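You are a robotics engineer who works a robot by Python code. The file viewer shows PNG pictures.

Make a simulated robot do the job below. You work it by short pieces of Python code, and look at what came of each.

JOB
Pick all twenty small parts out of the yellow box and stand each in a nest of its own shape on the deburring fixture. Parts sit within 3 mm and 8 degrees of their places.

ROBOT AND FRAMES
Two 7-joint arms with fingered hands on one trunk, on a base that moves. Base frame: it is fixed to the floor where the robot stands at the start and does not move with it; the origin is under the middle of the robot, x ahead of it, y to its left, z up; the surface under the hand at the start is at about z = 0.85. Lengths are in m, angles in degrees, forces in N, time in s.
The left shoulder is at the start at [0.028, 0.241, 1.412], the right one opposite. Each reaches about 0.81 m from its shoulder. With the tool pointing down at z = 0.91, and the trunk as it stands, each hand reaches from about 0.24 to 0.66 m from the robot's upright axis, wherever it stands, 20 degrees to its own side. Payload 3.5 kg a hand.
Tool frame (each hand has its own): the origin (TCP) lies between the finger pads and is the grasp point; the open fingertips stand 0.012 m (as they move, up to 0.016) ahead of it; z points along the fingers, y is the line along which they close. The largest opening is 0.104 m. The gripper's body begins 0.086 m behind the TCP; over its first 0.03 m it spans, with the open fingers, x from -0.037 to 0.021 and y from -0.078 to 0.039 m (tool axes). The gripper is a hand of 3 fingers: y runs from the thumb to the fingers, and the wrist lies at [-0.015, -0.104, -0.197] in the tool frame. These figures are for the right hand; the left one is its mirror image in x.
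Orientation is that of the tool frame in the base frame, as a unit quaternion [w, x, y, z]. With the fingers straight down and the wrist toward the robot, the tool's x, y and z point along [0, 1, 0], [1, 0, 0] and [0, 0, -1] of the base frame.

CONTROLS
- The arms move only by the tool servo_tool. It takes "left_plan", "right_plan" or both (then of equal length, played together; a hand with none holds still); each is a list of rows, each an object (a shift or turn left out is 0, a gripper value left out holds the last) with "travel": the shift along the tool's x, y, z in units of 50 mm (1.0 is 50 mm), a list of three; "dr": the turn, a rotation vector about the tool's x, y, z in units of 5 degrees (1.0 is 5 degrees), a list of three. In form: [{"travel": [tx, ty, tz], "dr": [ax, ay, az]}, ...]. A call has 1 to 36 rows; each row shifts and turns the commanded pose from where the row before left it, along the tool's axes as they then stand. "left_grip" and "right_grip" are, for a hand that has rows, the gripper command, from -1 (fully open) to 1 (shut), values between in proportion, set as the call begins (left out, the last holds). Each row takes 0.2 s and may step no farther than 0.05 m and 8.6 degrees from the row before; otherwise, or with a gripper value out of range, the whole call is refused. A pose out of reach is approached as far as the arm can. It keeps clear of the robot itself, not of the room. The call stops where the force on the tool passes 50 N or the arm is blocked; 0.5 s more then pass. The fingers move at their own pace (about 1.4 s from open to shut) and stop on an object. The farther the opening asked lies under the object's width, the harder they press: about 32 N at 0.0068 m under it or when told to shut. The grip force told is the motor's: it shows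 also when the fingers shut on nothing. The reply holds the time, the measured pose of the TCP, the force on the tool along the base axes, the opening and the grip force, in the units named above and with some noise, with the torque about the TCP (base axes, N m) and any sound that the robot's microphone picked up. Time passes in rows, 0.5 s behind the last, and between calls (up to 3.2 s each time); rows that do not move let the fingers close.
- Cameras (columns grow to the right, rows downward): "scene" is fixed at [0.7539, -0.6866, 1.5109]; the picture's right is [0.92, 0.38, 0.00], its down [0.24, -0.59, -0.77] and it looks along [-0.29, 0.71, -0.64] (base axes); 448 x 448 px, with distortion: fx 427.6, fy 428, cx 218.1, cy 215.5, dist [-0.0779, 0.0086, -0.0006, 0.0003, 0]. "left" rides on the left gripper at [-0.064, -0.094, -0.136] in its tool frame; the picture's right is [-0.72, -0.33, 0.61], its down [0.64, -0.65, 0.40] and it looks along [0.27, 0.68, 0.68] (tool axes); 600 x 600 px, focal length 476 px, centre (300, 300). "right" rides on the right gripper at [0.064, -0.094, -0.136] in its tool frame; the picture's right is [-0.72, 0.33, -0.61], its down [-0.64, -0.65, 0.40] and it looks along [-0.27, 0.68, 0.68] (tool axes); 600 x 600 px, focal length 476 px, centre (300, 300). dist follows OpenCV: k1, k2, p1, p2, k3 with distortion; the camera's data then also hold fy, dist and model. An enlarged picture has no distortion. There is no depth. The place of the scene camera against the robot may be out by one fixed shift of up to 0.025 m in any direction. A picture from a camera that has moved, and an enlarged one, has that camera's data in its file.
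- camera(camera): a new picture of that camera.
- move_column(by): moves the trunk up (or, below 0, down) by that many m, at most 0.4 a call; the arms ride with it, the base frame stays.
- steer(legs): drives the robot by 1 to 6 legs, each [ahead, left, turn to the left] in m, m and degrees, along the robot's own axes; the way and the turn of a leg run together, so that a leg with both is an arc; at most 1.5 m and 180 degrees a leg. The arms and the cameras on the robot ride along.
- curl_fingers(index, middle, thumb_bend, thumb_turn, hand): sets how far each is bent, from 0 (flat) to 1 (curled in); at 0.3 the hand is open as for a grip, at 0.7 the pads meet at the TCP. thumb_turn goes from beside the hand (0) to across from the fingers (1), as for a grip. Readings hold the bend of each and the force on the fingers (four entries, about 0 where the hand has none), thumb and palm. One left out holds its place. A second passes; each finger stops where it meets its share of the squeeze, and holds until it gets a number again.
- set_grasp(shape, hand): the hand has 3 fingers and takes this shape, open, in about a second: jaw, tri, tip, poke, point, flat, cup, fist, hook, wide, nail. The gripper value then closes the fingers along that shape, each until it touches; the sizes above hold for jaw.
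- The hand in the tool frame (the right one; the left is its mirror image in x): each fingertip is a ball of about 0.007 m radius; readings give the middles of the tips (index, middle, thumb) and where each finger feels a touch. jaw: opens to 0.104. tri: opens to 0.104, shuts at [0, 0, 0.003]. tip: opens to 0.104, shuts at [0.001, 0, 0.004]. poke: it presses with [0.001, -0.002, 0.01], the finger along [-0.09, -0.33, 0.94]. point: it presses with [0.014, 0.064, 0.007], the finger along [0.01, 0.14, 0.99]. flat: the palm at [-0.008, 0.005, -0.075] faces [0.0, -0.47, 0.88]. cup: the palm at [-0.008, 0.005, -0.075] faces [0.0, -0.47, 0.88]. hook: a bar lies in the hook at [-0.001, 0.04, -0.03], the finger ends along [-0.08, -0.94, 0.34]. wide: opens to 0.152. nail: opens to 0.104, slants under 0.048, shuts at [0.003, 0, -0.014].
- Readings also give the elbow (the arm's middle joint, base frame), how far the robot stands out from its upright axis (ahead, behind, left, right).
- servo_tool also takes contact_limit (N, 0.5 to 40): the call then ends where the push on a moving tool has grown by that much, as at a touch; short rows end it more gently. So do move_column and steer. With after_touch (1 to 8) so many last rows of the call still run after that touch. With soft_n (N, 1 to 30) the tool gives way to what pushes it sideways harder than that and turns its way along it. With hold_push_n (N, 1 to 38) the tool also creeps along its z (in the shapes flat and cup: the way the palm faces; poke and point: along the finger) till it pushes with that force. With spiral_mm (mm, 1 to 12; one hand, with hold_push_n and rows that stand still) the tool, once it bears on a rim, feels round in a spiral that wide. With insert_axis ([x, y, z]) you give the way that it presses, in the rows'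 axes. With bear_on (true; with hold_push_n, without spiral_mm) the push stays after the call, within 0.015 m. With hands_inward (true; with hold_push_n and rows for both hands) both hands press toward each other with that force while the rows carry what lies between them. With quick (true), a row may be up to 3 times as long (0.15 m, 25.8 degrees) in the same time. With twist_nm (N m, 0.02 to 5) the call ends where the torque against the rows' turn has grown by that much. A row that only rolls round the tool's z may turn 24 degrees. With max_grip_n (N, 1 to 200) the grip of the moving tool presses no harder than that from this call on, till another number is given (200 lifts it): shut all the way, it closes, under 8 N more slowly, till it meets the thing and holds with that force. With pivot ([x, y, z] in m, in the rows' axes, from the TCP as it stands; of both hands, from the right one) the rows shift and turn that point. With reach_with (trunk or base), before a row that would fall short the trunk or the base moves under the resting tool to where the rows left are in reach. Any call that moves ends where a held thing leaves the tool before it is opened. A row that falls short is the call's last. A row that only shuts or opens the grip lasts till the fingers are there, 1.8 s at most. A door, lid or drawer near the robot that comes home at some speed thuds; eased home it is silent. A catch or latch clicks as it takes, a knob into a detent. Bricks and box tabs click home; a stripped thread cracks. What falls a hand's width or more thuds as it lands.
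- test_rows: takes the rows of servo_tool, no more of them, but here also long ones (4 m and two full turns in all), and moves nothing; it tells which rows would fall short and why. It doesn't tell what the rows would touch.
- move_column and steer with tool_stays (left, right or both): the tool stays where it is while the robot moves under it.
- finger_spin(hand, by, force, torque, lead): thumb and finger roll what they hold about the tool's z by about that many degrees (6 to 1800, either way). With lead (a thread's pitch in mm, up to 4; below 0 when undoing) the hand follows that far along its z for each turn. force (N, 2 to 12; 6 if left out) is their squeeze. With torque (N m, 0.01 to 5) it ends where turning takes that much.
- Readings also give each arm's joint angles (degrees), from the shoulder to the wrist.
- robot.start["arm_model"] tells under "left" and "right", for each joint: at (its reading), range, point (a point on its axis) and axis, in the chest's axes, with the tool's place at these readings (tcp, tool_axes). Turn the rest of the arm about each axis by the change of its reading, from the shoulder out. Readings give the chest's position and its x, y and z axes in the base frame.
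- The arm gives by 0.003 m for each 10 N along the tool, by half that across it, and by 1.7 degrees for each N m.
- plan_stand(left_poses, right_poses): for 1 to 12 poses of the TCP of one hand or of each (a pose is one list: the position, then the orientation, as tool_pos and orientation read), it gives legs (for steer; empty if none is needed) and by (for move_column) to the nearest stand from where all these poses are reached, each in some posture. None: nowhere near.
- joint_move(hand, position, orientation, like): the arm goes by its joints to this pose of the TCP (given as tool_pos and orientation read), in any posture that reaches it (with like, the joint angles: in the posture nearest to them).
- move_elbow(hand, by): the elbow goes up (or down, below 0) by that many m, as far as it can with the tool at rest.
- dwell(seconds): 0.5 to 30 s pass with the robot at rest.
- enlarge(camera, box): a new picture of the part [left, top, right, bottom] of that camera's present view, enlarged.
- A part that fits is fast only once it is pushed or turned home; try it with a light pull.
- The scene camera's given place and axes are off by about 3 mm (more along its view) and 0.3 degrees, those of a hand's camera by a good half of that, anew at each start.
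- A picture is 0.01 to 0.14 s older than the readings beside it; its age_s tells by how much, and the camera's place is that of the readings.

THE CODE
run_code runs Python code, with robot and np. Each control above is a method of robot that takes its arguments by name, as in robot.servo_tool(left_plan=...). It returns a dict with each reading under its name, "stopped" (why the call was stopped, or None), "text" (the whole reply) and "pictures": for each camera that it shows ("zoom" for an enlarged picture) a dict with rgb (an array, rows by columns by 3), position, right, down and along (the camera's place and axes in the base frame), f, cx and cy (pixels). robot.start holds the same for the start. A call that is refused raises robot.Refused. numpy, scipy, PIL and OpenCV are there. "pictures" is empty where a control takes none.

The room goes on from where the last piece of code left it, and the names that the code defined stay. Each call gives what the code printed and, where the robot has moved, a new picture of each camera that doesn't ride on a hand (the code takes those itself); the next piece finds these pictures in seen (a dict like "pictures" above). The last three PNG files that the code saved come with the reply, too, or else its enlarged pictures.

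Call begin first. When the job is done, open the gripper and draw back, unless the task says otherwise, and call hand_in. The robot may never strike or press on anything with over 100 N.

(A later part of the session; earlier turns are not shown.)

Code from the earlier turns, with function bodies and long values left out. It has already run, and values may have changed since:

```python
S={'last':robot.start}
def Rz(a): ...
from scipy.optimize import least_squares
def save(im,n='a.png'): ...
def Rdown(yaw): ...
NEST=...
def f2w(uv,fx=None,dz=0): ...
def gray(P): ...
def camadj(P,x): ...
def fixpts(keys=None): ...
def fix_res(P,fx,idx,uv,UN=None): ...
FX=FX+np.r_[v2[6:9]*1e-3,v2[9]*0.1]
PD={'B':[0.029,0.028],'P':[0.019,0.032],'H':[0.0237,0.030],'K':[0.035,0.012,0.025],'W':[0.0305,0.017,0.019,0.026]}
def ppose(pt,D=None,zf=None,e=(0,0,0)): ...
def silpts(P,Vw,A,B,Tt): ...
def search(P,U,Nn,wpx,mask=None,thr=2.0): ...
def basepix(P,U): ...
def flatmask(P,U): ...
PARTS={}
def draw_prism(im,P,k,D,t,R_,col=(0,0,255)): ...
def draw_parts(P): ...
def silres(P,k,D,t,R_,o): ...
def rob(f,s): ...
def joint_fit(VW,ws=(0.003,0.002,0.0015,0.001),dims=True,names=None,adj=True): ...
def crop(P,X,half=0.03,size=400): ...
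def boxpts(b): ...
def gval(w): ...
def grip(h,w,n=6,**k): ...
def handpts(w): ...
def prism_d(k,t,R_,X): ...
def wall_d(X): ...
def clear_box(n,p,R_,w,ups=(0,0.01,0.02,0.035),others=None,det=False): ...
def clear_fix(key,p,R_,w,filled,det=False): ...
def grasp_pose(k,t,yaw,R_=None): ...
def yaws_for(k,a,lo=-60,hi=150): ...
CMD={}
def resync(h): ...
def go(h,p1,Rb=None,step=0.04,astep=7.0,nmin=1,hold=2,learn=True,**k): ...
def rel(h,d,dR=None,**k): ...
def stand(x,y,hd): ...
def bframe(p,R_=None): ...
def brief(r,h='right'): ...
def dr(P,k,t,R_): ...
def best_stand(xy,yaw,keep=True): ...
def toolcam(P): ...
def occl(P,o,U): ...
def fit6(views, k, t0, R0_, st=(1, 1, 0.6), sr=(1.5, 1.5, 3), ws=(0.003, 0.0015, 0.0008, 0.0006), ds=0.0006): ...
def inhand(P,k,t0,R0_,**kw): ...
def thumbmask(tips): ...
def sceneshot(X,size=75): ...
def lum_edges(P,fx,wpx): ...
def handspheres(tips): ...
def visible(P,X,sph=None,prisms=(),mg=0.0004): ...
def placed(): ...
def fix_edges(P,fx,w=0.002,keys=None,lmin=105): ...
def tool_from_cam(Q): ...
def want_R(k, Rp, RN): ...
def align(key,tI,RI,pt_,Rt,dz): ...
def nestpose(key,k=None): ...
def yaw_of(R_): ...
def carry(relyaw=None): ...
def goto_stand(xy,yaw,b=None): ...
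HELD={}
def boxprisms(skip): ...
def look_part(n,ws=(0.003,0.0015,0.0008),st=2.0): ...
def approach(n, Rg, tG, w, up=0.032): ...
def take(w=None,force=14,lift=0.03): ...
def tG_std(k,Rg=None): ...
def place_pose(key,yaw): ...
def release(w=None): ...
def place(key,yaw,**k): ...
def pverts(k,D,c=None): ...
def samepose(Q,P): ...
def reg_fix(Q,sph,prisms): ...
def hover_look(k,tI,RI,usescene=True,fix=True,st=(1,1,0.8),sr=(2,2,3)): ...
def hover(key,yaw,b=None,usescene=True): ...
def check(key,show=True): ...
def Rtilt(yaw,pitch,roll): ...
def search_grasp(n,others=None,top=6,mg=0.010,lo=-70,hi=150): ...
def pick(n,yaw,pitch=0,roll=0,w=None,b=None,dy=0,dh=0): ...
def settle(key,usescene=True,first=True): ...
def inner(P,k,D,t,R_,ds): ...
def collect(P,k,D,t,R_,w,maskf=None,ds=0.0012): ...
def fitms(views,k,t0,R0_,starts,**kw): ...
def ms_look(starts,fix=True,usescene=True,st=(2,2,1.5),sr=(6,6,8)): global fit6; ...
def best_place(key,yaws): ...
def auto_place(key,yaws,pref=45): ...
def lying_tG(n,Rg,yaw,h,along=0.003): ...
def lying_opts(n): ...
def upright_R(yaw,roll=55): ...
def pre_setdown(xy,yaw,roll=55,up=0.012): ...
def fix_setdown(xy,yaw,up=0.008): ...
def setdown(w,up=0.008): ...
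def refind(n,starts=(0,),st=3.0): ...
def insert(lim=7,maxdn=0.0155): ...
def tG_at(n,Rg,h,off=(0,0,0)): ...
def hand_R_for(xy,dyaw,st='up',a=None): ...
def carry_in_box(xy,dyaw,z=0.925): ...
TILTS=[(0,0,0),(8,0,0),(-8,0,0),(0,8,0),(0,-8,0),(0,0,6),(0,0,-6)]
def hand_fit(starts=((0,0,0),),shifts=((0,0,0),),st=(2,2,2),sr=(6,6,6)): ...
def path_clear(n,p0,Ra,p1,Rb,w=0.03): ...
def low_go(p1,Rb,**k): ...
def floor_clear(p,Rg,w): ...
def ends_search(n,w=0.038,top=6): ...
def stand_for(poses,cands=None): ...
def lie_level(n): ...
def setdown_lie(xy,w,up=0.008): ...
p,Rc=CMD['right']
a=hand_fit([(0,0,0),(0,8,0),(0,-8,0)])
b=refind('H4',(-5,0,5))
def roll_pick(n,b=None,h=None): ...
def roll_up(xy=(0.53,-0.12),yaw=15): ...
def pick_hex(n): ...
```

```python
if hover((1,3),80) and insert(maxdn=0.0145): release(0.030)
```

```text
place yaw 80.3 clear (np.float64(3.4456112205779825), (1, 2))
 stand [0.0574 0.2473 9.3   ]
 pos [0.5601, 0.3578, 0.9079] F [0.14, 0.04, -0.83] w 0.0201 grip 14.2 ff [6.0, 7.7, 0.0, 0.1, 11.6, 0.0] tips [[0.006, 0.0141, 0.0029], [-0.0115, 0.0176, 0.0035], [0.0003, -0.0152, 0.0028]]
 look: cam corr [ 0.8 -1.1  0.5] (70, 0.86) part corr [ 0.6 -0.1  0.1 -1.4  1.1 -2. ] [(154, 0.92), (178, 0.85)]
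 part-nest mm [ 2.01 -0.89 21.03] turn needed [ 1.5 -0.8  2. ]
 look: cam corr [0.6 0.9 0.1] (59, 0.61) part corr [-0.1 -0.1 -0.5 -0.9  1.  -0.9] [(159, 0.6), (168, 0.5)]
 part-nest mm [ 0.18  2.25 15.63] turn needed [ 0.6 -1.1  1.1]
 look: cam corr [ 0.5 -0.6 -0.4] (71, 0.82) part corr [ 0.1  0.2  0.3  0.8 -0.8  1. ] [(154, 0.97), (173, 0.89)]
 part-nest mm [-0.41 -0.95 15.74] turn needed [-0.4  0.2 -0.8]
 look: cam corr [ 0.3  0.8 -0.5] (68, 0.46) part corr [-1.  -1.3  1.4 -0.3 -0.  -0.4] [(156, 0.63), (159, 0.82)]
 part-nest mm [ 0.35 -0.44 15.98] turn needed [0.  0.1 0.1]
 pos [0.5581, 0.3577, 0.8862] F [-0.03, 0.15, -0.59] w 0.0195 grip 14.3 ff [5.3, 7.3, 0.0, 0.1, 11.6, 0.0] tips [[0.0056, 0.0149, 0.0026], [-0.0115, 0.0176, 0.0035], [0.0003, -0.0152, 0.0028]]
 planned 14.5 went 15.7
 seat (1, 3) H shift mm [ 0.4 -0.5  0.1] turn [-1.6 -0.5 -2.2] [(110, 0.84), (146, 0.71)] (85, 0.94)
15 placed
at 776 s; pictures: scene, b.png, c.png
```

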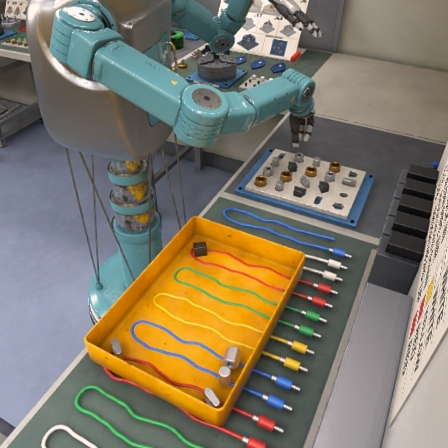

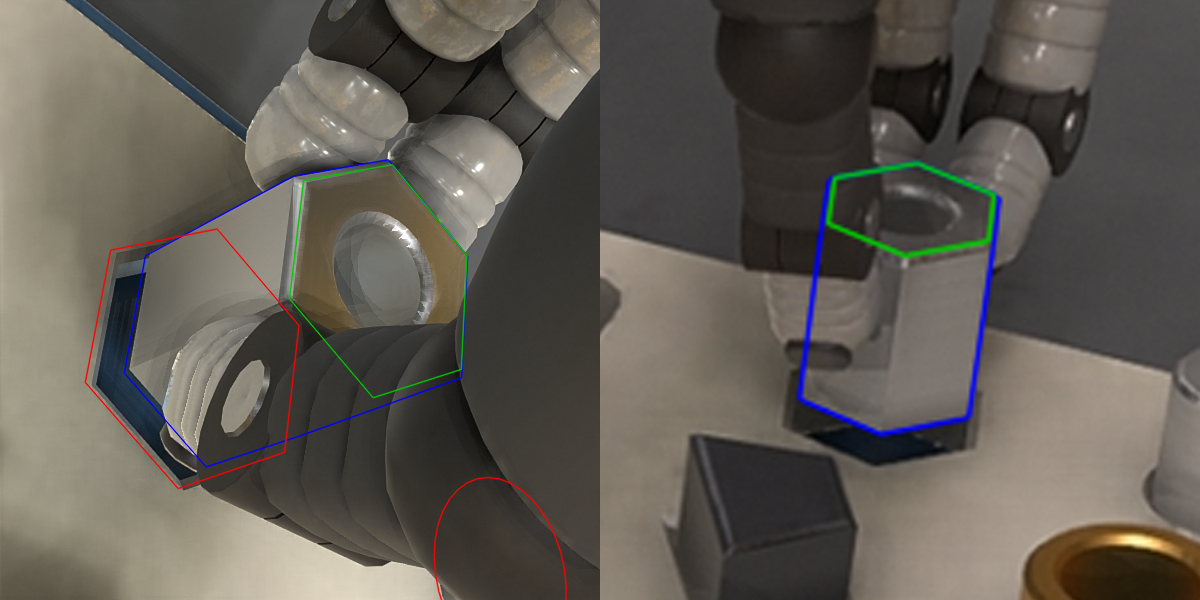

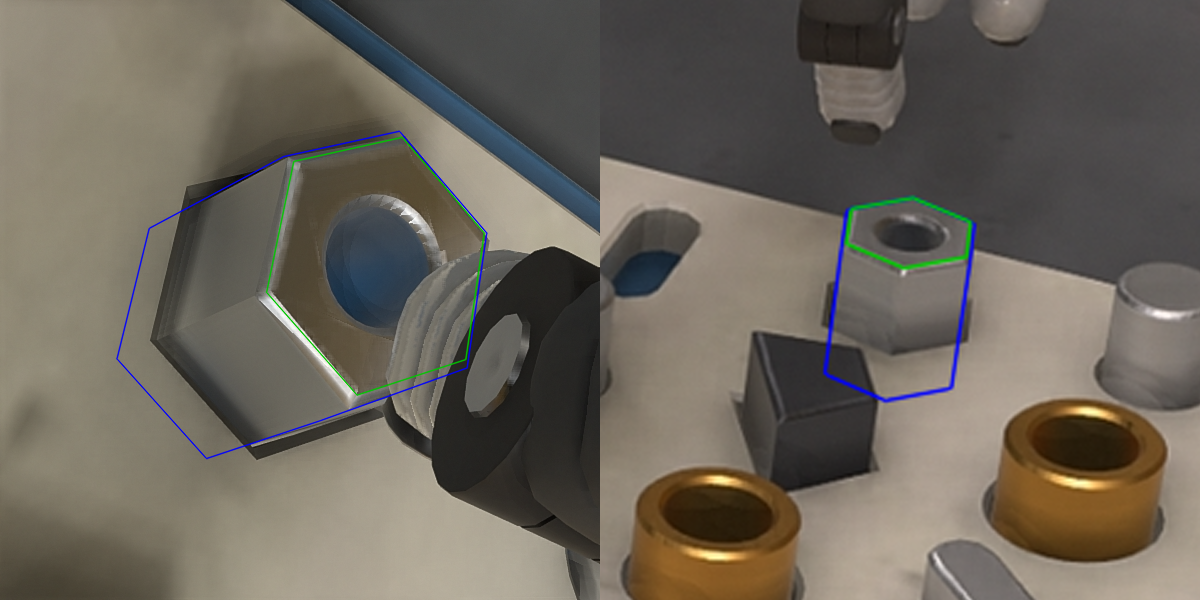

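```python
def reg_fix(Q,sph,prisms):
    gray(Q);U,N,I=fixpts();vis=visible(Q,f2w(U),sph,prisms,0.002)&visible(Q,f2w(U+N*0.002),sph,prisms,0.002);pw=np.r_[[1/0.7]*3,[1/1.3]*3];best=None
    sts=[(0,0,0),(1.2,0,0),(-1.2,0,0),(0,1.2,0),(0,-1.2,0)]+[(a,b,c) for a in(-1.2,1.2) for b in(-1.2,1.2) for c in(-0.8,0.8)]
    for st in sts:
        x=np.r_[st,0,0,0]*1e-3
        for w in((0.0025,0.0015,0.001) if st==(0,0,0) else (0.0015,0.001,0.001)):
            idx,uv=fix_edges(camadj(Q,x),FX,w,lmin=60)
            if len(idx): g=vis[idx];idx,uv=idx[g],uv[g]
            if len(idx)<10: break
            s=least_squares(lambda d:np.r_[rob(fix_res(camadj(Q,x+d*1e-3),FX,idx,uv,(U,N)),max(0.15,w*150))*0.7,(x*1e3+d)*pw],np.zeros(6));x=x+s.x*1e-3
        if len(idx)<10: continue
        f=fix_res(camadj(Q,x),FX,idx,uv,(U,N));sc=np.sum(np.abs(f)<0.2)
        if best is None or sc>best[0]: best=(sc,x,(len(idx),round(float(np.mean(np.abs(f)<0.25)),2)))
        if best[2][1]>0.8 and best[0]>45: break
    if best is None: return Q,np.zeros(6),(0,0)
    return camadj(Q,best[1]),best[1],best[2]
n='K3';t,_=ppose(PARTS[n]);y=PARTS[n]['a']+90
for pi,ro in[(20,0),(22,0),(25,0),(20,-5),(22,-5)]:
    Rg=Rtilt(y,pi,ro);p=t-Rg@tG_at(n,Rg,0.0155);print(pi,ro,clear_box(n,p,Rg,0.024,det=True),floor_clear(p,Rg,0.024))
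Rg=Rtilt(y,22,0);tG=tG_at(n,Rg,0.0155);pg=t-Rg@tG
b=stand_for([(pg,Rg),(pg+[0,0,0.11],Rg),(np.array([0.52,-0.2,0.87]),Rtilt(y,8,0))]);goto_stand(None,y,b=b)
a=approach(n,Rg,tG,0.024,up=0.03);save(a,'a.png');print(HELD['d'])
assert np.abs(HELD['v'][:2]).max()<2.5
b=take(w=0.014,force=10,lift=0.02)
if b is not None: save(np.hstack([a,b]),'a.png')
```

```text
20 0 (np.float64(3.981317066793697), 'wall') 1.0317709664193764
22 0 (np.float64(4.7363716528908455), 'wall') 0.4188827978142129
25 0 (np.float64(5.908325483954178), 'wall') -0.4829008665915291
20 -5 (np.float64(4.692670138247288), 'wall') 0.3783620069280902
22 -5 (np.float64(5.441245921037261), 'wall') -0.22582827500738922
 stands [(35, (0.03, 0.15, 0)), (35, (0.03, 0.05, 0)), (34, (-0.04, 0.05, 15))]
 stand [0.0305 0.1488 0.    ]
 clearance (np.float64(4.7363716528908455), 'wall')
 part K3 corr [-0.8  0.1  0.3  0.7] [(135, 0.68)] tool-cmd [-0.7  0.   0.1]
[ 0.0001  0.0003 -0.0301]
 pos [0.4203, -0.3568, 0.8718] F [0.13, -0.01, 0.34] w 0.0132 grip 10.2 ff [4.7, 3.0, 0.0, 0.1, 7.5, 0.1] tips [[0.006, 0.0103, 0.0045], [-0.0105, 0.0112, 0.0031], [0.0001, -0.0127, 0.0017]]
 pos [0.4201, -0.3571, 0.8918] F [0.21, -0.23, -0.75] w 0.0132 grip 10.1 ff [4.8, 3.0, 0.0, 0.0, 7.4, 0.1] tips [[0.006, 0.0103, 0.0045], [-0.0103, 0.0109, 0.0044], [0.0001, -0.0127, 0.0017]]
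 in hand corr [ 1.   0.3 -0.4 10.9  0.3 -1.3] [(103, 0.71)]
at 792 s; pictures: scene, a.png
```

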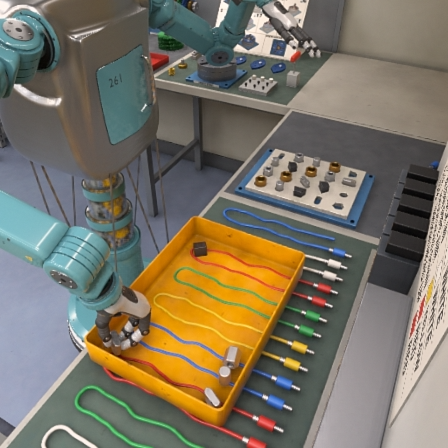

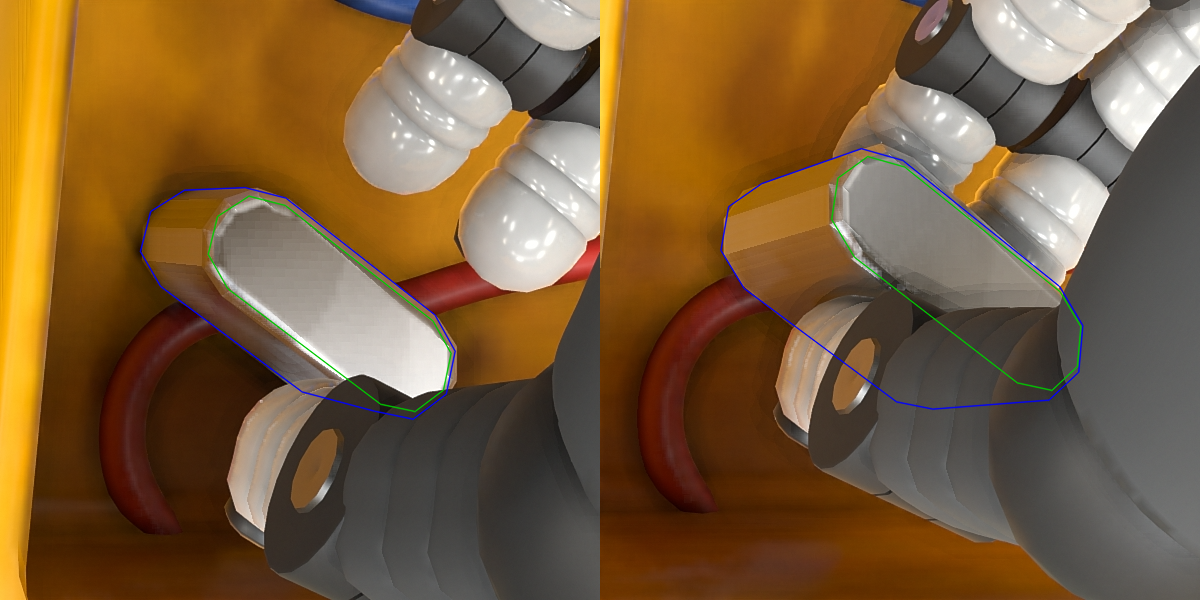

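```python
PD['K']=[0.036,0.013,0.0255]
carry_in_box((0.52,-0.19),0)
a=hand_fit(TILTS,st=(2,2,1.5));print((CMD['right'][1]@HELD['RI'])[:,2]);assert abs((CMD['right'][1]@HELD['RI'])[2,2])>0.985
fix_setdown((0.52,-0.19),0);setdown(0.028)
save(np.hstack([a,refind('K3',(-5,0,5))]),'c.png')
y=(PARTS['K3']['a']+90+45)%180-45;print(y)
if pick('K3',y):
    o=best_place((0,3),[-5]);o=best_place((3,0),[-5])
```

```text
hand fit shift [-0.2 -0.1  0.2] turn [3.8 2.3 1.8] [(79, 0.9)]
[0.0666 0.0287 0.9974]
 tool z [-0.0435 -0.1299 -0.9906] clear (np.float64(88.83212701882913), 'wall') tips over floor [0.0053 0.008  0.0113]
STOPPED: stopped in row 8 (right hand): the force on the tool changed by as much as was asked; the commanded pose now lies on the row's line, as far along as the tool got
 pos [0.5176, -0.1887, 0.8701] F [-0.1, 0.0, 1.0] w 0.0129 grip 9.9 ff [5.6, 1.9, 0.0, 0.0, 7.6, 0.0] tips [[0.006, 0.0094, 0.0025], [-0.0109, 0.01, 0.0031], [0.0007, -0.0132, 0.0021]]
 went 10.8
 refind K3 [ 0.4 -2.5] -1.3 [(88, 0.76)] [ 0.5196 -0.1917] -40.5
49.50997963045022
 clearance (np.float64(88.28009649311261), 'wall')
 part K3 corr [-0.4 -0.3  0.2  0.5] [(138, 0.7)] tool-cmd [ 0.6 -1.6 -0.7]
 pos [0.5169, -0.1893, 0.8775] F [0.09, -0.09, 0.09] w 0.0093 grip 13.9 ff [9.0, 4.5, 0.0, 0.1, 13.6, 0.2] tips [[0.0068, 0.0117, 0.0039], [-0.0105, 0.0121, 0.0035], [0.0003, -0.0104, 0.0027]]
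 pos [0.5155, -0.1898, 0.9077] F [0.23, -0.15, -0.57] w 0.0093 grip 14.1 ff [8.9, 4.1, 0.1, 0.0, 13.0, 0.0] tips [[0.0068, 0.0117, 0.0039], [-0.0106, 0.0129, 0.003], [0.0014, -0.0116, 0.0034]]
 in hand corr [ 0.3  0.5 -0.3  1.8  0.6  0.1] [(104, 0.9)]
 options [(-5, np.float64(4.7), (1, 3))]
 options [(-5, np.float64(4.0), (2, 0))]
at 818 s; pictures: scene, c.png, a.png
```

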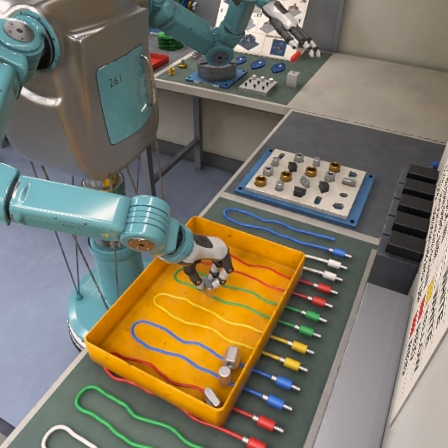

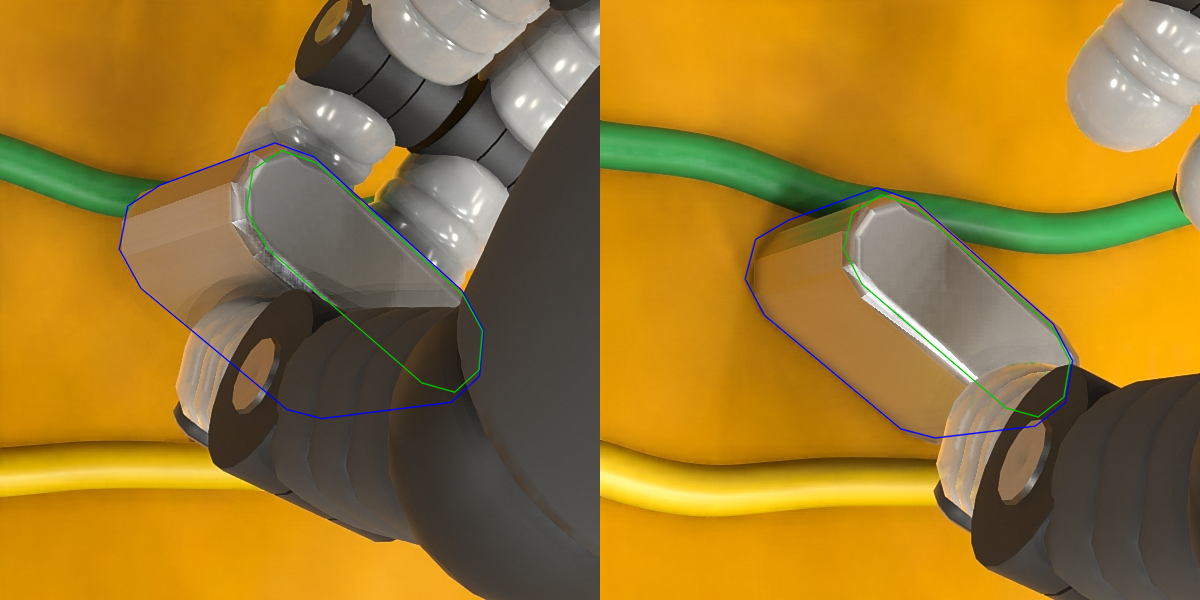

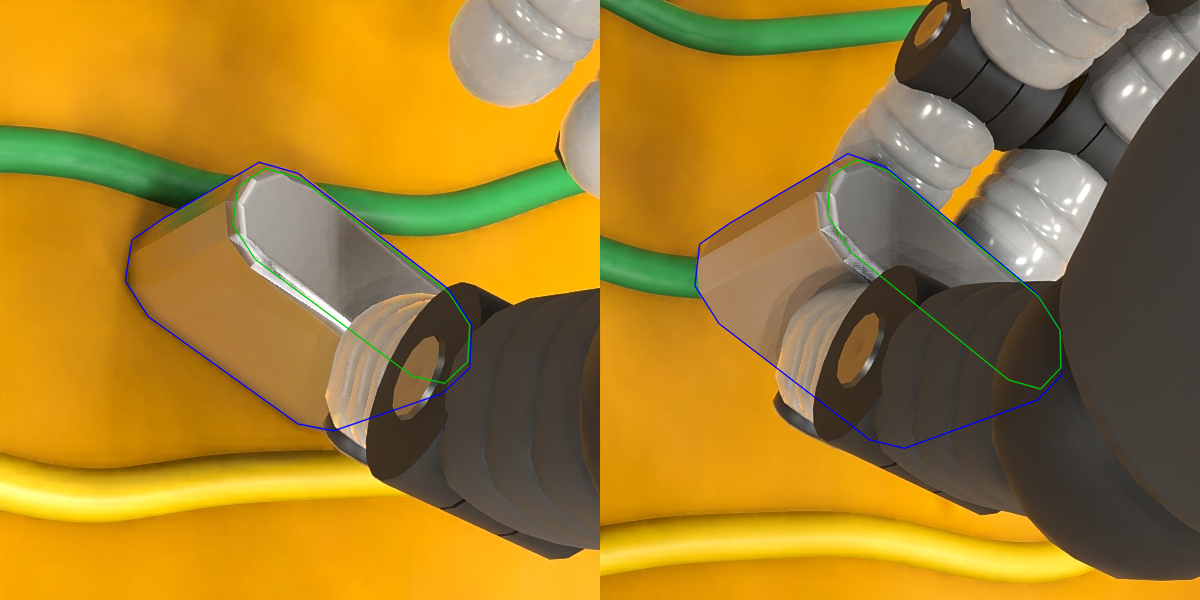

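```python
place((3,0),-5)
```

```text
place yaw -4.8 clear (np.float64(3.951584872057188), (2, 0))
 stand [-0.0174  0.2046 15.    ]
 pos [0.6529, 0.1957, 0.9051] F [-0.24, 0.07, -0.96] w 0.0081 grip 13.9 ff [8.3, 5.0, 0.0, 0.0, 13.3, 0.1] tips [[0.0067, 0.0097, 0.0044], [-0.0104, 0.0121, 0.0036], [0.0006, -0.0114, 0.0037]]
 look: cam corr [-1.1  0.4 -0. ] (107, 0.83) part corr [ 0.  -0.7 -1.   0.4 -0.5  2.8] [(105, 0.74), (111, 0.64)]
 part-nest mm [-0.87 -1.29 19.52] turn needed [-0.4  0.2 -3. ]
 look: cam corr [-0.3  0.2  0. ] (103, 0.83) part corr [-0.1 -0.2  0.2  0.3 -0.6  0.6] [(103, 0.68), (113, 0.76)]
 part-nest mm [ 0.12 -0.47 16.4 ] turn needed [-0.2  1.  -0.6]
 pos [0.6539, 0.1978, 0.8879] F [-0.04, -0.07, -0.94] w 0.0087 grip 14.5 ff [9.4, 4.1, 0.0, 0.0, 14.0, 0.0] tips [[0.0062, 0.0096, 0.0043], [-0.0123, 0.0109, 0.003], [0.0006, -0.0114, 0.0037]]
 planned 14.7 went 13.4
 seat (3, 0) K shift mm [-0.2  0.8 -0.7] turn [ 3.2  0.1 -2.4] [(58, 0.83), (84, 0.67)] (116, 0.8)
16 placed
at 835 s; pictures: scene, b.png, c.png
```

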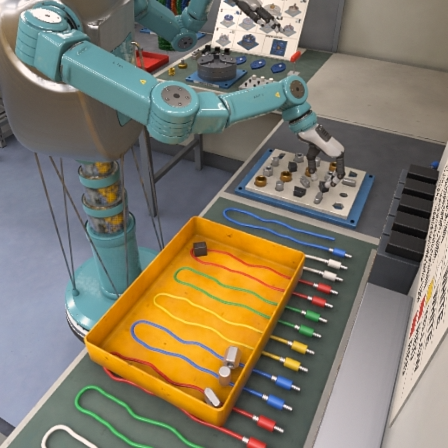

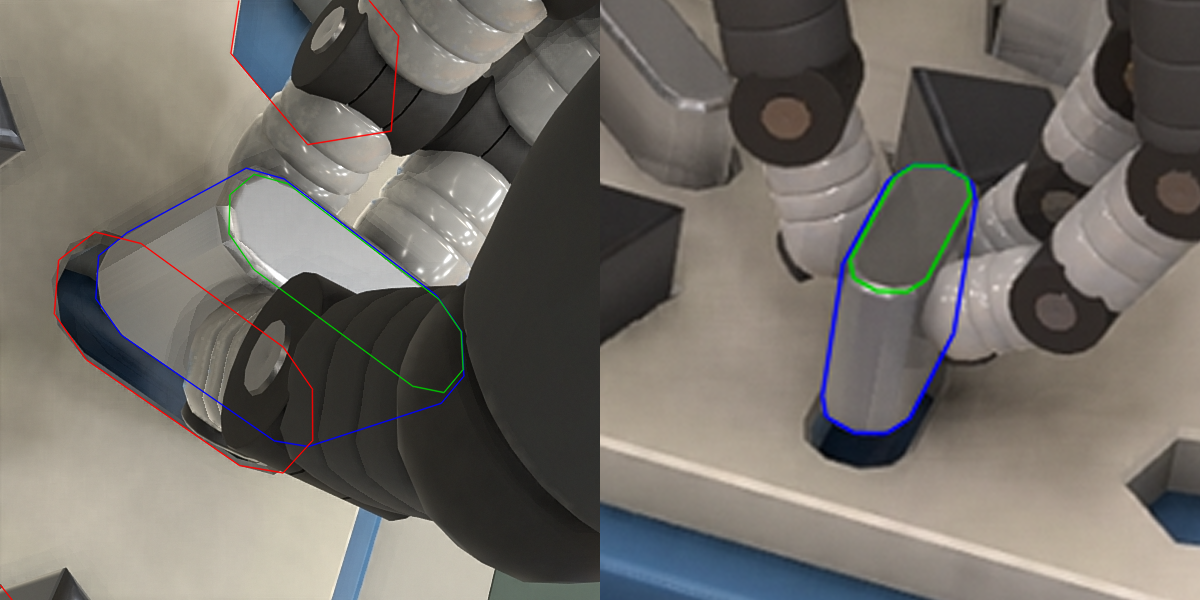

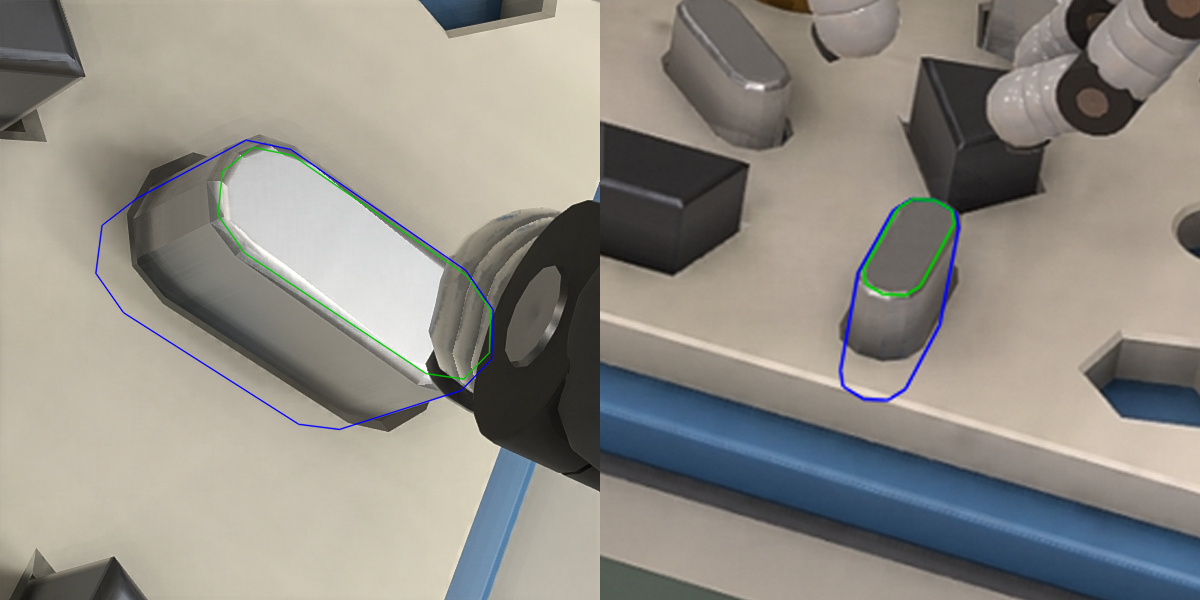

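```python
n='H3';t,_=ppose(PARTS[n]);y=PARTS[n]['a']+90
for pi in(-15,-20,-25,-30):
    row=[]
    for ro in(0,-20,-35):
        Rg=Rtilt(y,pi,ro)
        for h in np.arange(0.012,0.025,0.0005):
            p=t-Rg@lying_tG(n,Rg,y,h,0.003)
            if floor_clear(p,Rg,0.036)>0.7:break
        c=clear_box(n,p,Rg,0.036,det=True);row.append((ro,round(h*1e3,1),round(float(c[0]),1),c[1]))
    print(pi,row)
n='W1';t,_=ppose(PARTS[n]);y=33
for pi in(0,3,6):
    row=[]
    for ro in(20,25,30,35):
        Rg=Rtilt(y,pi,ro)
        for h in np.arange(0.012,0.025,0.0005):
            p=t-Rg@tG_at(n,Rg,h)
            if floor_clear(p,Rg,0.036)>0.3:break
        c=clear_box(n,p,Rg,0.036,det=True);row.append((ro,round(h*1e3,1),round(float(c[0]),1),c[1]))
    print(pi,row)
```

```text
-15 [(0, np.float64(14.5), -9.1, 'wall'), (-20, np.float64(15.0), -6.4, 'wall'), (-35, np.float64(15.5), -5.0, 'wall')]
-20 [(0, np.float64(16.5), -5.0, 'wall'), (-20, np.float64(17.0), -2.5, 'wall'), (-35, np.float64(17.5), -1.2, 'wall')]
-25 [(0, np.float64(18.5), -1.6, 'wall'), (-20, np.float64(19.0), 0.6, 'wall'), (-35, np.float64(19.5), 1.8, 'wall')]
-30 [(0, np.float64(20.5), 0.9, 'wall'), (-20, np.float64(21.0), 3.2, 'wall'), (-35, np.float64(21.5), 3.7, 'wall')]
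0 [(20, np.float64(12.0), 2.8, 'wall'), (25, np.float64(12.5), 3.7, 'wall'), (30, np.float64(13.0), 4.5, 'wall'), (35, np.float64(13.5), 5.3, 'wall')]
3 [(20, np.float64(13.0), 3.5, 'wall'), (25, np.float64(13.5), 4.4, 'wall'), (30, np.float64(14.5), 5.2, 'wall'), (35, np.float64(15.0), 6.0, 'wall')]
6 [(20, np.float64(14.0), 4.3, 'wall'), (25, np.float64(15.0), 5.1, 'wall'), (30, np.float64(15.5), 5.9, 'wall'), (35, np.float64(16.0), 6.7, 'wall')]
at 835 s; pictures: none, as the robot has not moved
```

```python
n='W1';t,_=ppose(PARTS[n]);Rg=Rtilt(33,0,27);tG=tG_at(n,Rg,0.0132);pg=t-Rg@tG
b=stand_for([(pg,Rg),(pg+[0,0,0.11],Rg),(np.array([0.53,-0.22,0.87]),Rtilt(-32,0,27))])
goto_stand(None,33,b=b)
a=approach(n,Rg,tG,0.036,up=0.028);save(a,'a.png');print(HELD['d'])
assert np.abs(HELD['v'][:2]).max()<2.5
b=take(w=0.027,force=12,lift=0.015)
if b is not None: save(np.hstack([a,b]),'a.png')
```

```text
stands [(41, (-0.04, 0.25, 0)), (45, (-0.04, 0.15, 0)), (44, (0.03, 0.25, 0))]
 stand [-0.0412  0.2415 -0.3   ]
 clearance (np.float64(4.018763547963478), 'wall')
 part W1 corr [-0.8  0.6 -0.   1.1] [(156, 0.76)] tool-cmd [-1.4 -0.5 -0.4]
[ 0.0011  0.001  -0.0272]
 pos [0.4478, -0.0647, 0.8702] F [0.18, 0.28, 1.7] w 0.0262 grip 8.0 ff [5.2, 3.4, 0.0, 0.1, 7.2, 0.0] tips [[0.0058, 0.0187, 0.0043], [-0.011, 0.0199, 0.0028], [-0.0002, -0.0193, 0.0025]]
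 pos [0.4484, -0.0649, 0.8852] F [0.07, -0.04, -0.62] w 0.0258 grip 12.1 ff [7.5, 2.7, 0.0, 0.1, 10.0, 0.1] tips [[0.0058, 0.0187, 0.0043], [-0.011, 0.0199, 0.0028], [-0.0002, -0.0193, 0.0025]]
 in hand corr [-0.2  1.5  0.7  1.3  1.1  0.4] [(204, 0.8)]
at 851 s; pictures: scene, a.png
```

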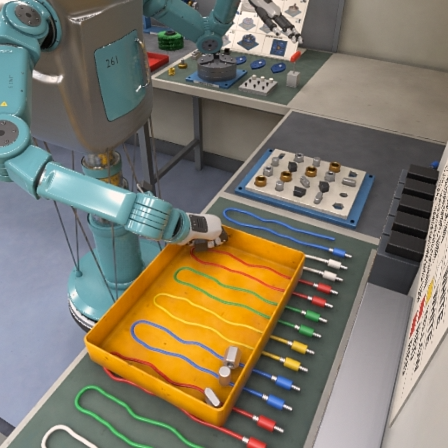

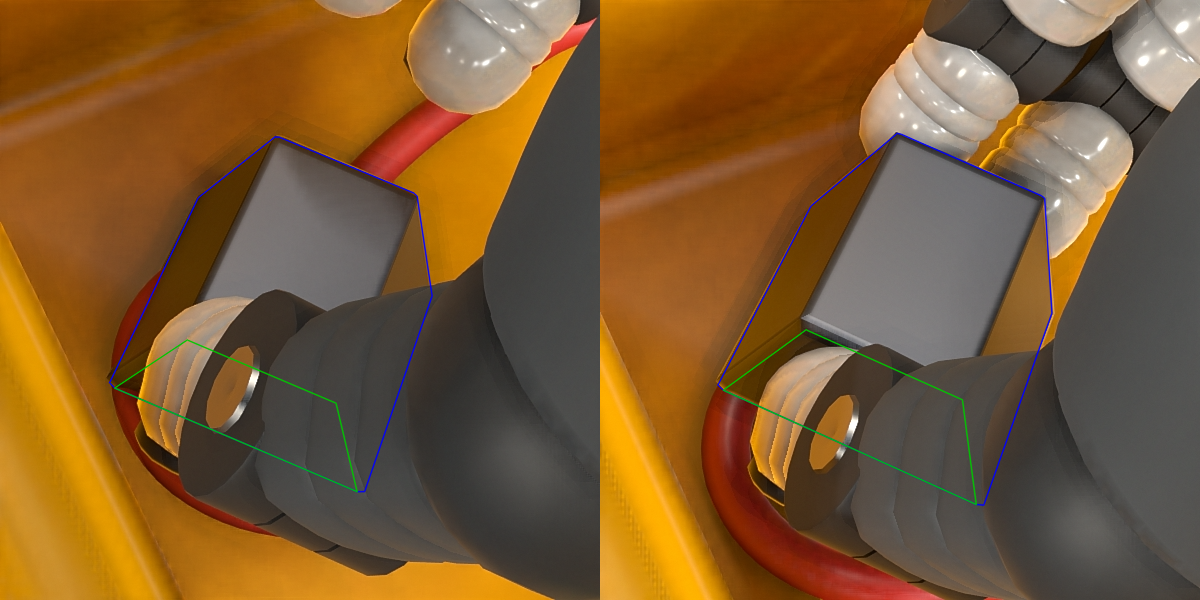

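```python
p,Rc=CMD['right'];low_go([0.50,-0.14,0.89],Rc,step=0.015,hold=0);low_go([0.53,-0.22,0.89],Rz(-65)@Rc,step=0.015,astep=5,hold=3)
a=hand_fit([(0,0,0),(0,6,0),(0,-6,0)])
setdown_lie((0.53,-0.22),0.040)
b=refind('W1',(-5,0,5));save(np.hstack([a,b]),'c.png')
print(roll_pick('W1',b=(0.05,0.0,8)))
```

```text
path clear (np.float64(7.422944697869625), 'wall')
 path clear (np.float64(50.52025147700613), 'H3')
 hand fit shift [ 0.4 -1.2 -1.2] turn [-0.6 -0.2 -0.3] [(150, 0.86)]
 level by 1.2
 floor clear 1.020916452499132
 path clear (np.float64(45.915647731850186), 'H3')
STOPPED: stopped in row 6 (right hand): the force on the tool changed by as much as was asked; the commanded pose now lies on the row's line, as far along as the tool got
 pos [0.5294, -0.2189, 0.8706] F [0.1, 0.2, 1.7] w 0.0253 grip 11.8 ff [7.5, 3.2, 0.0, 0.1, 10.7, 0.0] tips [[0.0058, 0.0187, 0.0043], [-0.011, 0.0199, 0.0028], [-0.0001, -0.0191, 0.0019]]
 went 6.8
 refind W1 [ 2.7 -0.7] 0.2 [(91, 0.91)] [ 0.5323 -0.2201] -120.3
 yaw 59.6678663446867
 stand [0.0536 0.0048 8.7   ]
 clearance (np.float64(33.925370246405976), 'wall')
 part W1 corr [-2.4  1.8  0.5 -1. ] [(276, 0.63)] tool-cmd [-1.9  0.3  0.3]
 pos [0.528, -0.216, 0.8699] F [0.22, 0.37, 3.03] w 0.0187 grip 10.0 ff [7.5, 2.1, 0.1, 0.0, 8.6, 0.0] tips [[0.006, 0.0157, 0.0033], [-0.0108, 0.0139, 0.0039], [0.0001, -0.019, 0.0026]]
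 pos [0.5273, -0.2152, 0.8883] F [-0.43, -0.11, -1.1] w 0.0191 grip 9.5 ff [6.0, 2.3, 0.0, 0.0, 8.2, 0.1] tips [[0.0071, 0.0161, 0.0035], [-0.0098, 0.014, 0.0033], [0.001, -0.018, 0.0025]]
 in hand corr [ 3.  -1.1  1.   2.4  3.2 -0.9] [(185, 0.88)]
 hand fit shift [ 3.  -1.1  1.1] turn [ 2.4  3.4 -0.9] [(139, 0.89)]
True
at 881 s; pictures: scene, c.png, a.png
```

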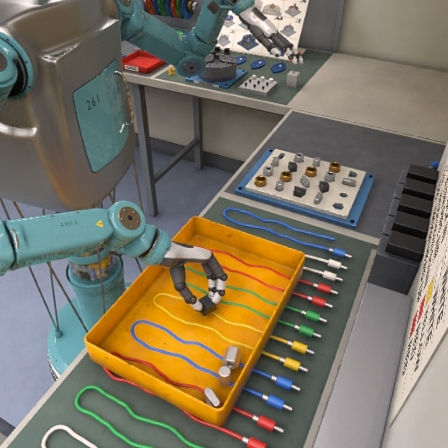

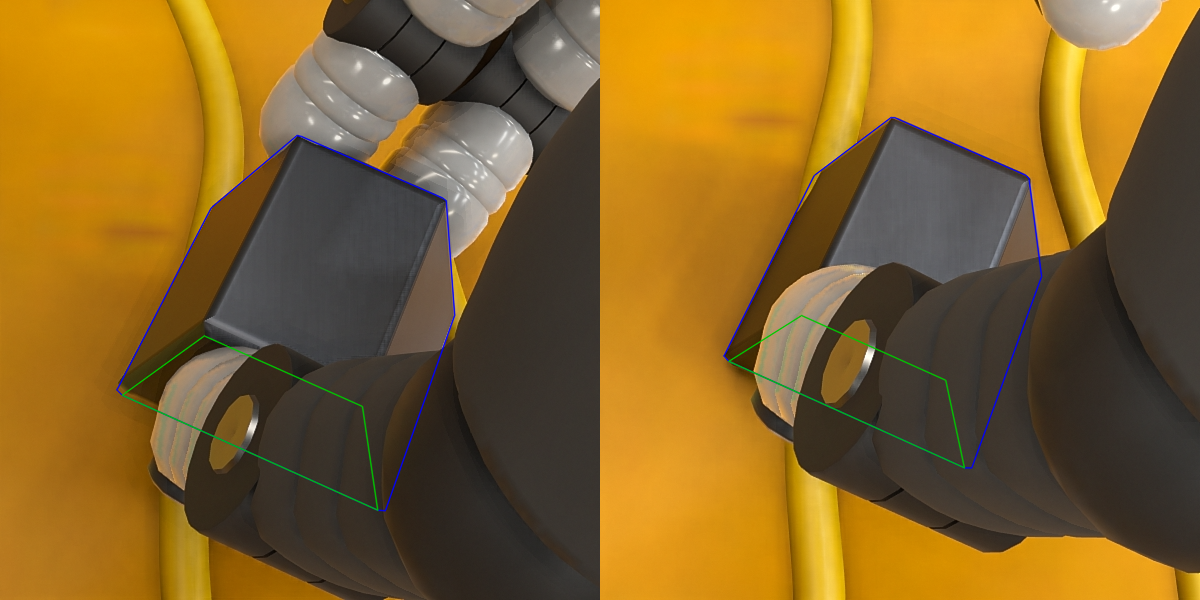

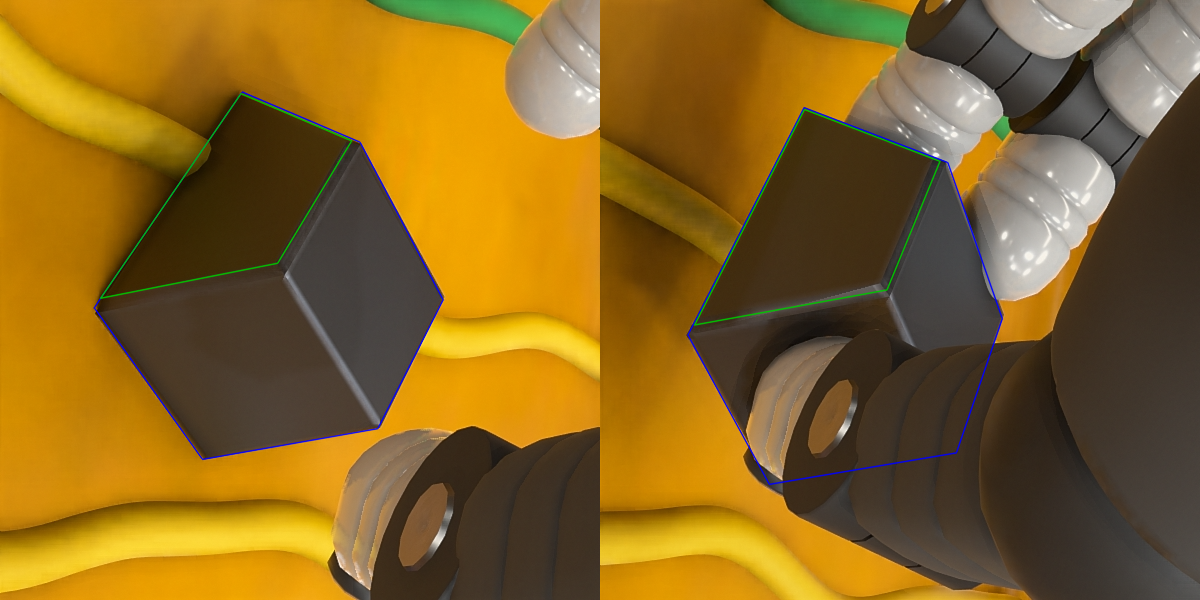

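```python
a=roll_up((0.53,-0.12),32);save(a,'a.png');assert abs((CMD['right'][1]@HELD['RI'])[2,2])>0.98
fix_setdown((0.53,-0.12),0);setdown(0.044)
save(np.hstack([a,refind('W1',(-5,0,5))]),'a.png')
y=(PARTS['W1']['a']+90+180)%360-180;print(y)
```

```text
path clear (np.float64(52.79202831112644), 'wall')
 path clear (np.float64(57.62763779606066), 'wall')
 pos [0.5308, -0.1243, 0.8976] F [-0.01, -0.09, -1.23] w 0.0186 grip 9.6 ff [5.7, 2.8, 0.1, 0.0, 8.1, 0.1] tips [[0.0071, 0.0161, 0.0035], [-0.0113, 0.0138, 0.0033], [0.0003, -0.018, 0.0021]]
 hand fit shift [-0.3  0.5  1.2] turn [-0.1 -0.  -1. ] [(140, 0.9)]
 axis [-0.0133 -0.0072  0.9999]
 tool z [-0.4356  0.6901 -0.5779] clear (np.float64(45.39887183151214), 'wall') tips over floor [0.0149 0.     0.0104]
STOPPED: stopped in row 7 (right hand): the force on the tool changed by as much as was asked; the commanded pose now lies on the row's line, as far along as the tool got
 pos [0.5356, -0.1262, 0.8725] F [0.1, -0.5, 0.2] w 0.0191 grip 9.4 ff [6.5, 2.8, 0.1, 0.0, 8.6, 0.0] tips [[0.0053, 0.0157, 0.0041], [-0.0113, 0.0138, 0.0033], [0.0011, -0.0178, 0.0019]]
 went 6.7
 refind W1 [-0.3  0.3] -0.8 [(41, 0.93)] [ 0.5307 -0.1196] -145.7
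-55.67953043442441
at 895 s; pictures: scene, a.png
```

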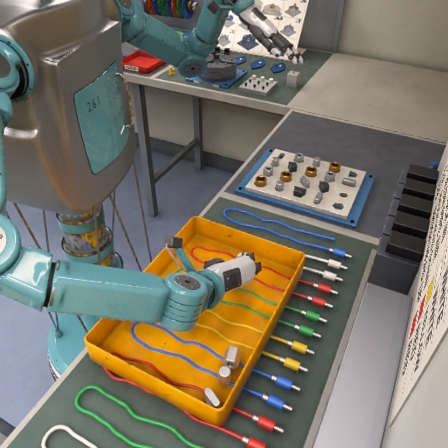

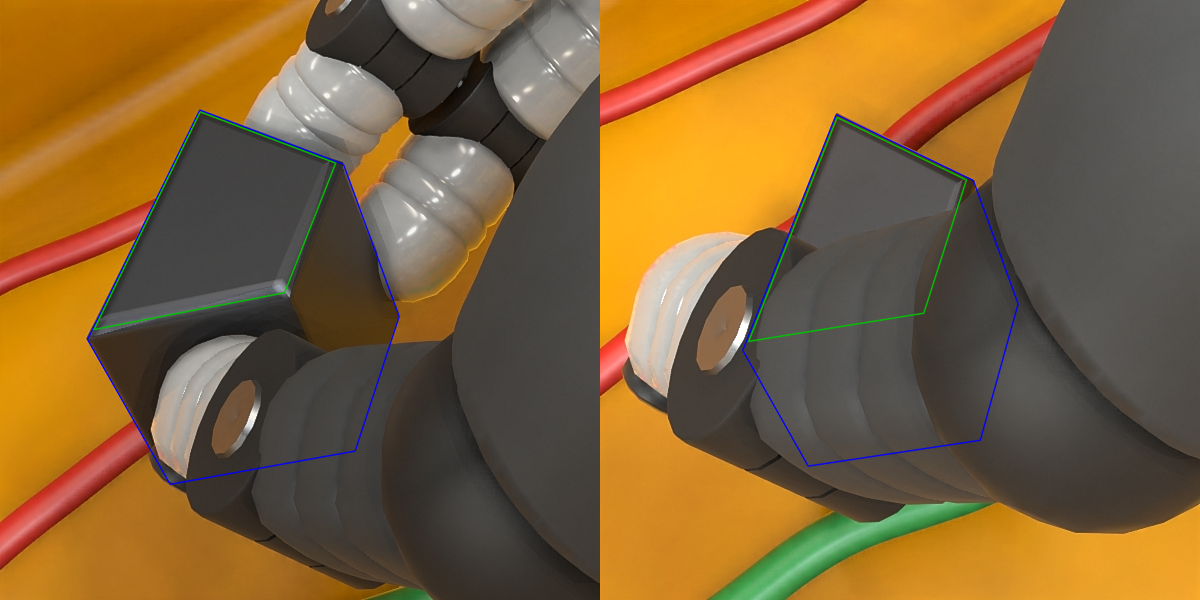

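```python
if pick('W1',y):
    o=best_place((4,3),[-5])
    if o[0][1]>1: place((4,3),-5)
print(S['last']['left_wrist_force'],S['last']['left_tool_pos'])
```

```text
stand [ -0.0202   0.2552 -19.9   ]
 clearance (np.float64(48.38054642242614), 'wall')
 part W1 corr [ 0.6 -2.  -0.7 -0.6] [(160, 0.88)] tool-cmd [ 0.9  0.9 -0.7]
 pos [0.5325, -0.1217, 0.878] F [0.16, -0.13, 0.07] w 0.0136 grip 14.1 ff [9.2, 4.2, 0.0, 0.0, 13.4, 0.1] tips [[0.0058, 0.0119, 0.0037], [-0.0104, 0.0133, 0.0043], [-0.0003, -0.017, 0.0029]]
 pos [0.5321, -0.1226, 0.909] F [0.04, 0.16, -1.12] w 0.0136 grip 14.3 ff [9.3, 4.3, 0.0, 0.0, 13.4, 0.0] tips [[0.0058, 0.0119, 0.0037], [-0.0104, 0.0133, 0.0043], [-0.0003, -0.017, 0.0029]]
 in hand corr [ 0.2 -0.2  0.6  3.   1.5 -0.6] [(130, 0.87)]
 options [(-5, np.float64(1.6), (3, 3))]
 place yaw -5.5 clear (np.float64(1.5611667608078812), (3, 3))
 stand [ 0.0068  0.2433 35.6   ]
 pos [0.7174, 0.349, 0.9066] F [0.43, -0.29, -0.94] w 0.0126 grip 14.1 ff [8.3, 4.9, 0.0, 0.0, 13.4, 0.1] tips [[0.0058, 0.0119, 0.0037], [-0.0123, 0.0123, 0.0043], [-0.0008, -0.0167, 0.0035]]
 look: cam corr [-0.3 -0.2  0.8] (50, 0.84) part corr [-0.6  0.3  0.7 -0.8 -2.2  0.9] [(176, 0.89), (176, 0.65)]
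 part-nest mm [-1.79  0.28 20.81] turn needed [ 0.9  2.3 -0.7]
 look: cam corr [-1.1 -0.9 -0.3] (40, 0.82) part corr [-0.   0.1  0.1 -0.3  0.1  0. ] [(177, 0.86), (172, 0.65)]
 part-nest mm [-0.08  0.84 15.94] turn needed [ 0.  -0.3 -0.4]
 look: cam corr [-0.3 -0.4  0.4] (39, 0.87) part corr [ 0.   0.2  0.1 -1.5 -0.4  0. ] [(130, 0.77), (169, 0.81)]
 part-nest mm [-0.41 -0.51 15.54] turn needed [ 1.5  0.1 -0.4]
 look: cam corr [ 0.5 -0.5  0.2] (36, 0.89) part corr [ 0.1 -0.1 -0.3  0.2  0.1 -0.1] [(129, 0.88), (168, 0.75)]
 part-nest mm [-0.24 -0.23 15.1 ] turn needed [0.6 0.3 0.2]
 pos [0.7207, 0.346, 0.8862] F [-0.49, -0.09, -1.28] w 0.0126 grip 13.9 ff [8.1, 4.8, 0.1, 0.0, 13.5, 0.0] tips [[0.0058, 0.0119, 0.0037], [-0.0123, 0.0123, 0.0043], [-0.0008, -0.0167, 0.0035]]
 planned 15.5 went 14.9
 seat (4, 3) W shift mm [ 0.6  0.1 -0.1] turn [ 1.9 -0.5 -0.4] [(122, 0.66), (128, 0.88)] (67, 0.85)
17 placed
[0.1, -0.3, 0.0] [0.1615, 0.7596, 1.1191]
at 935 s; pictures: scene, a.png, b.png, c.png
```

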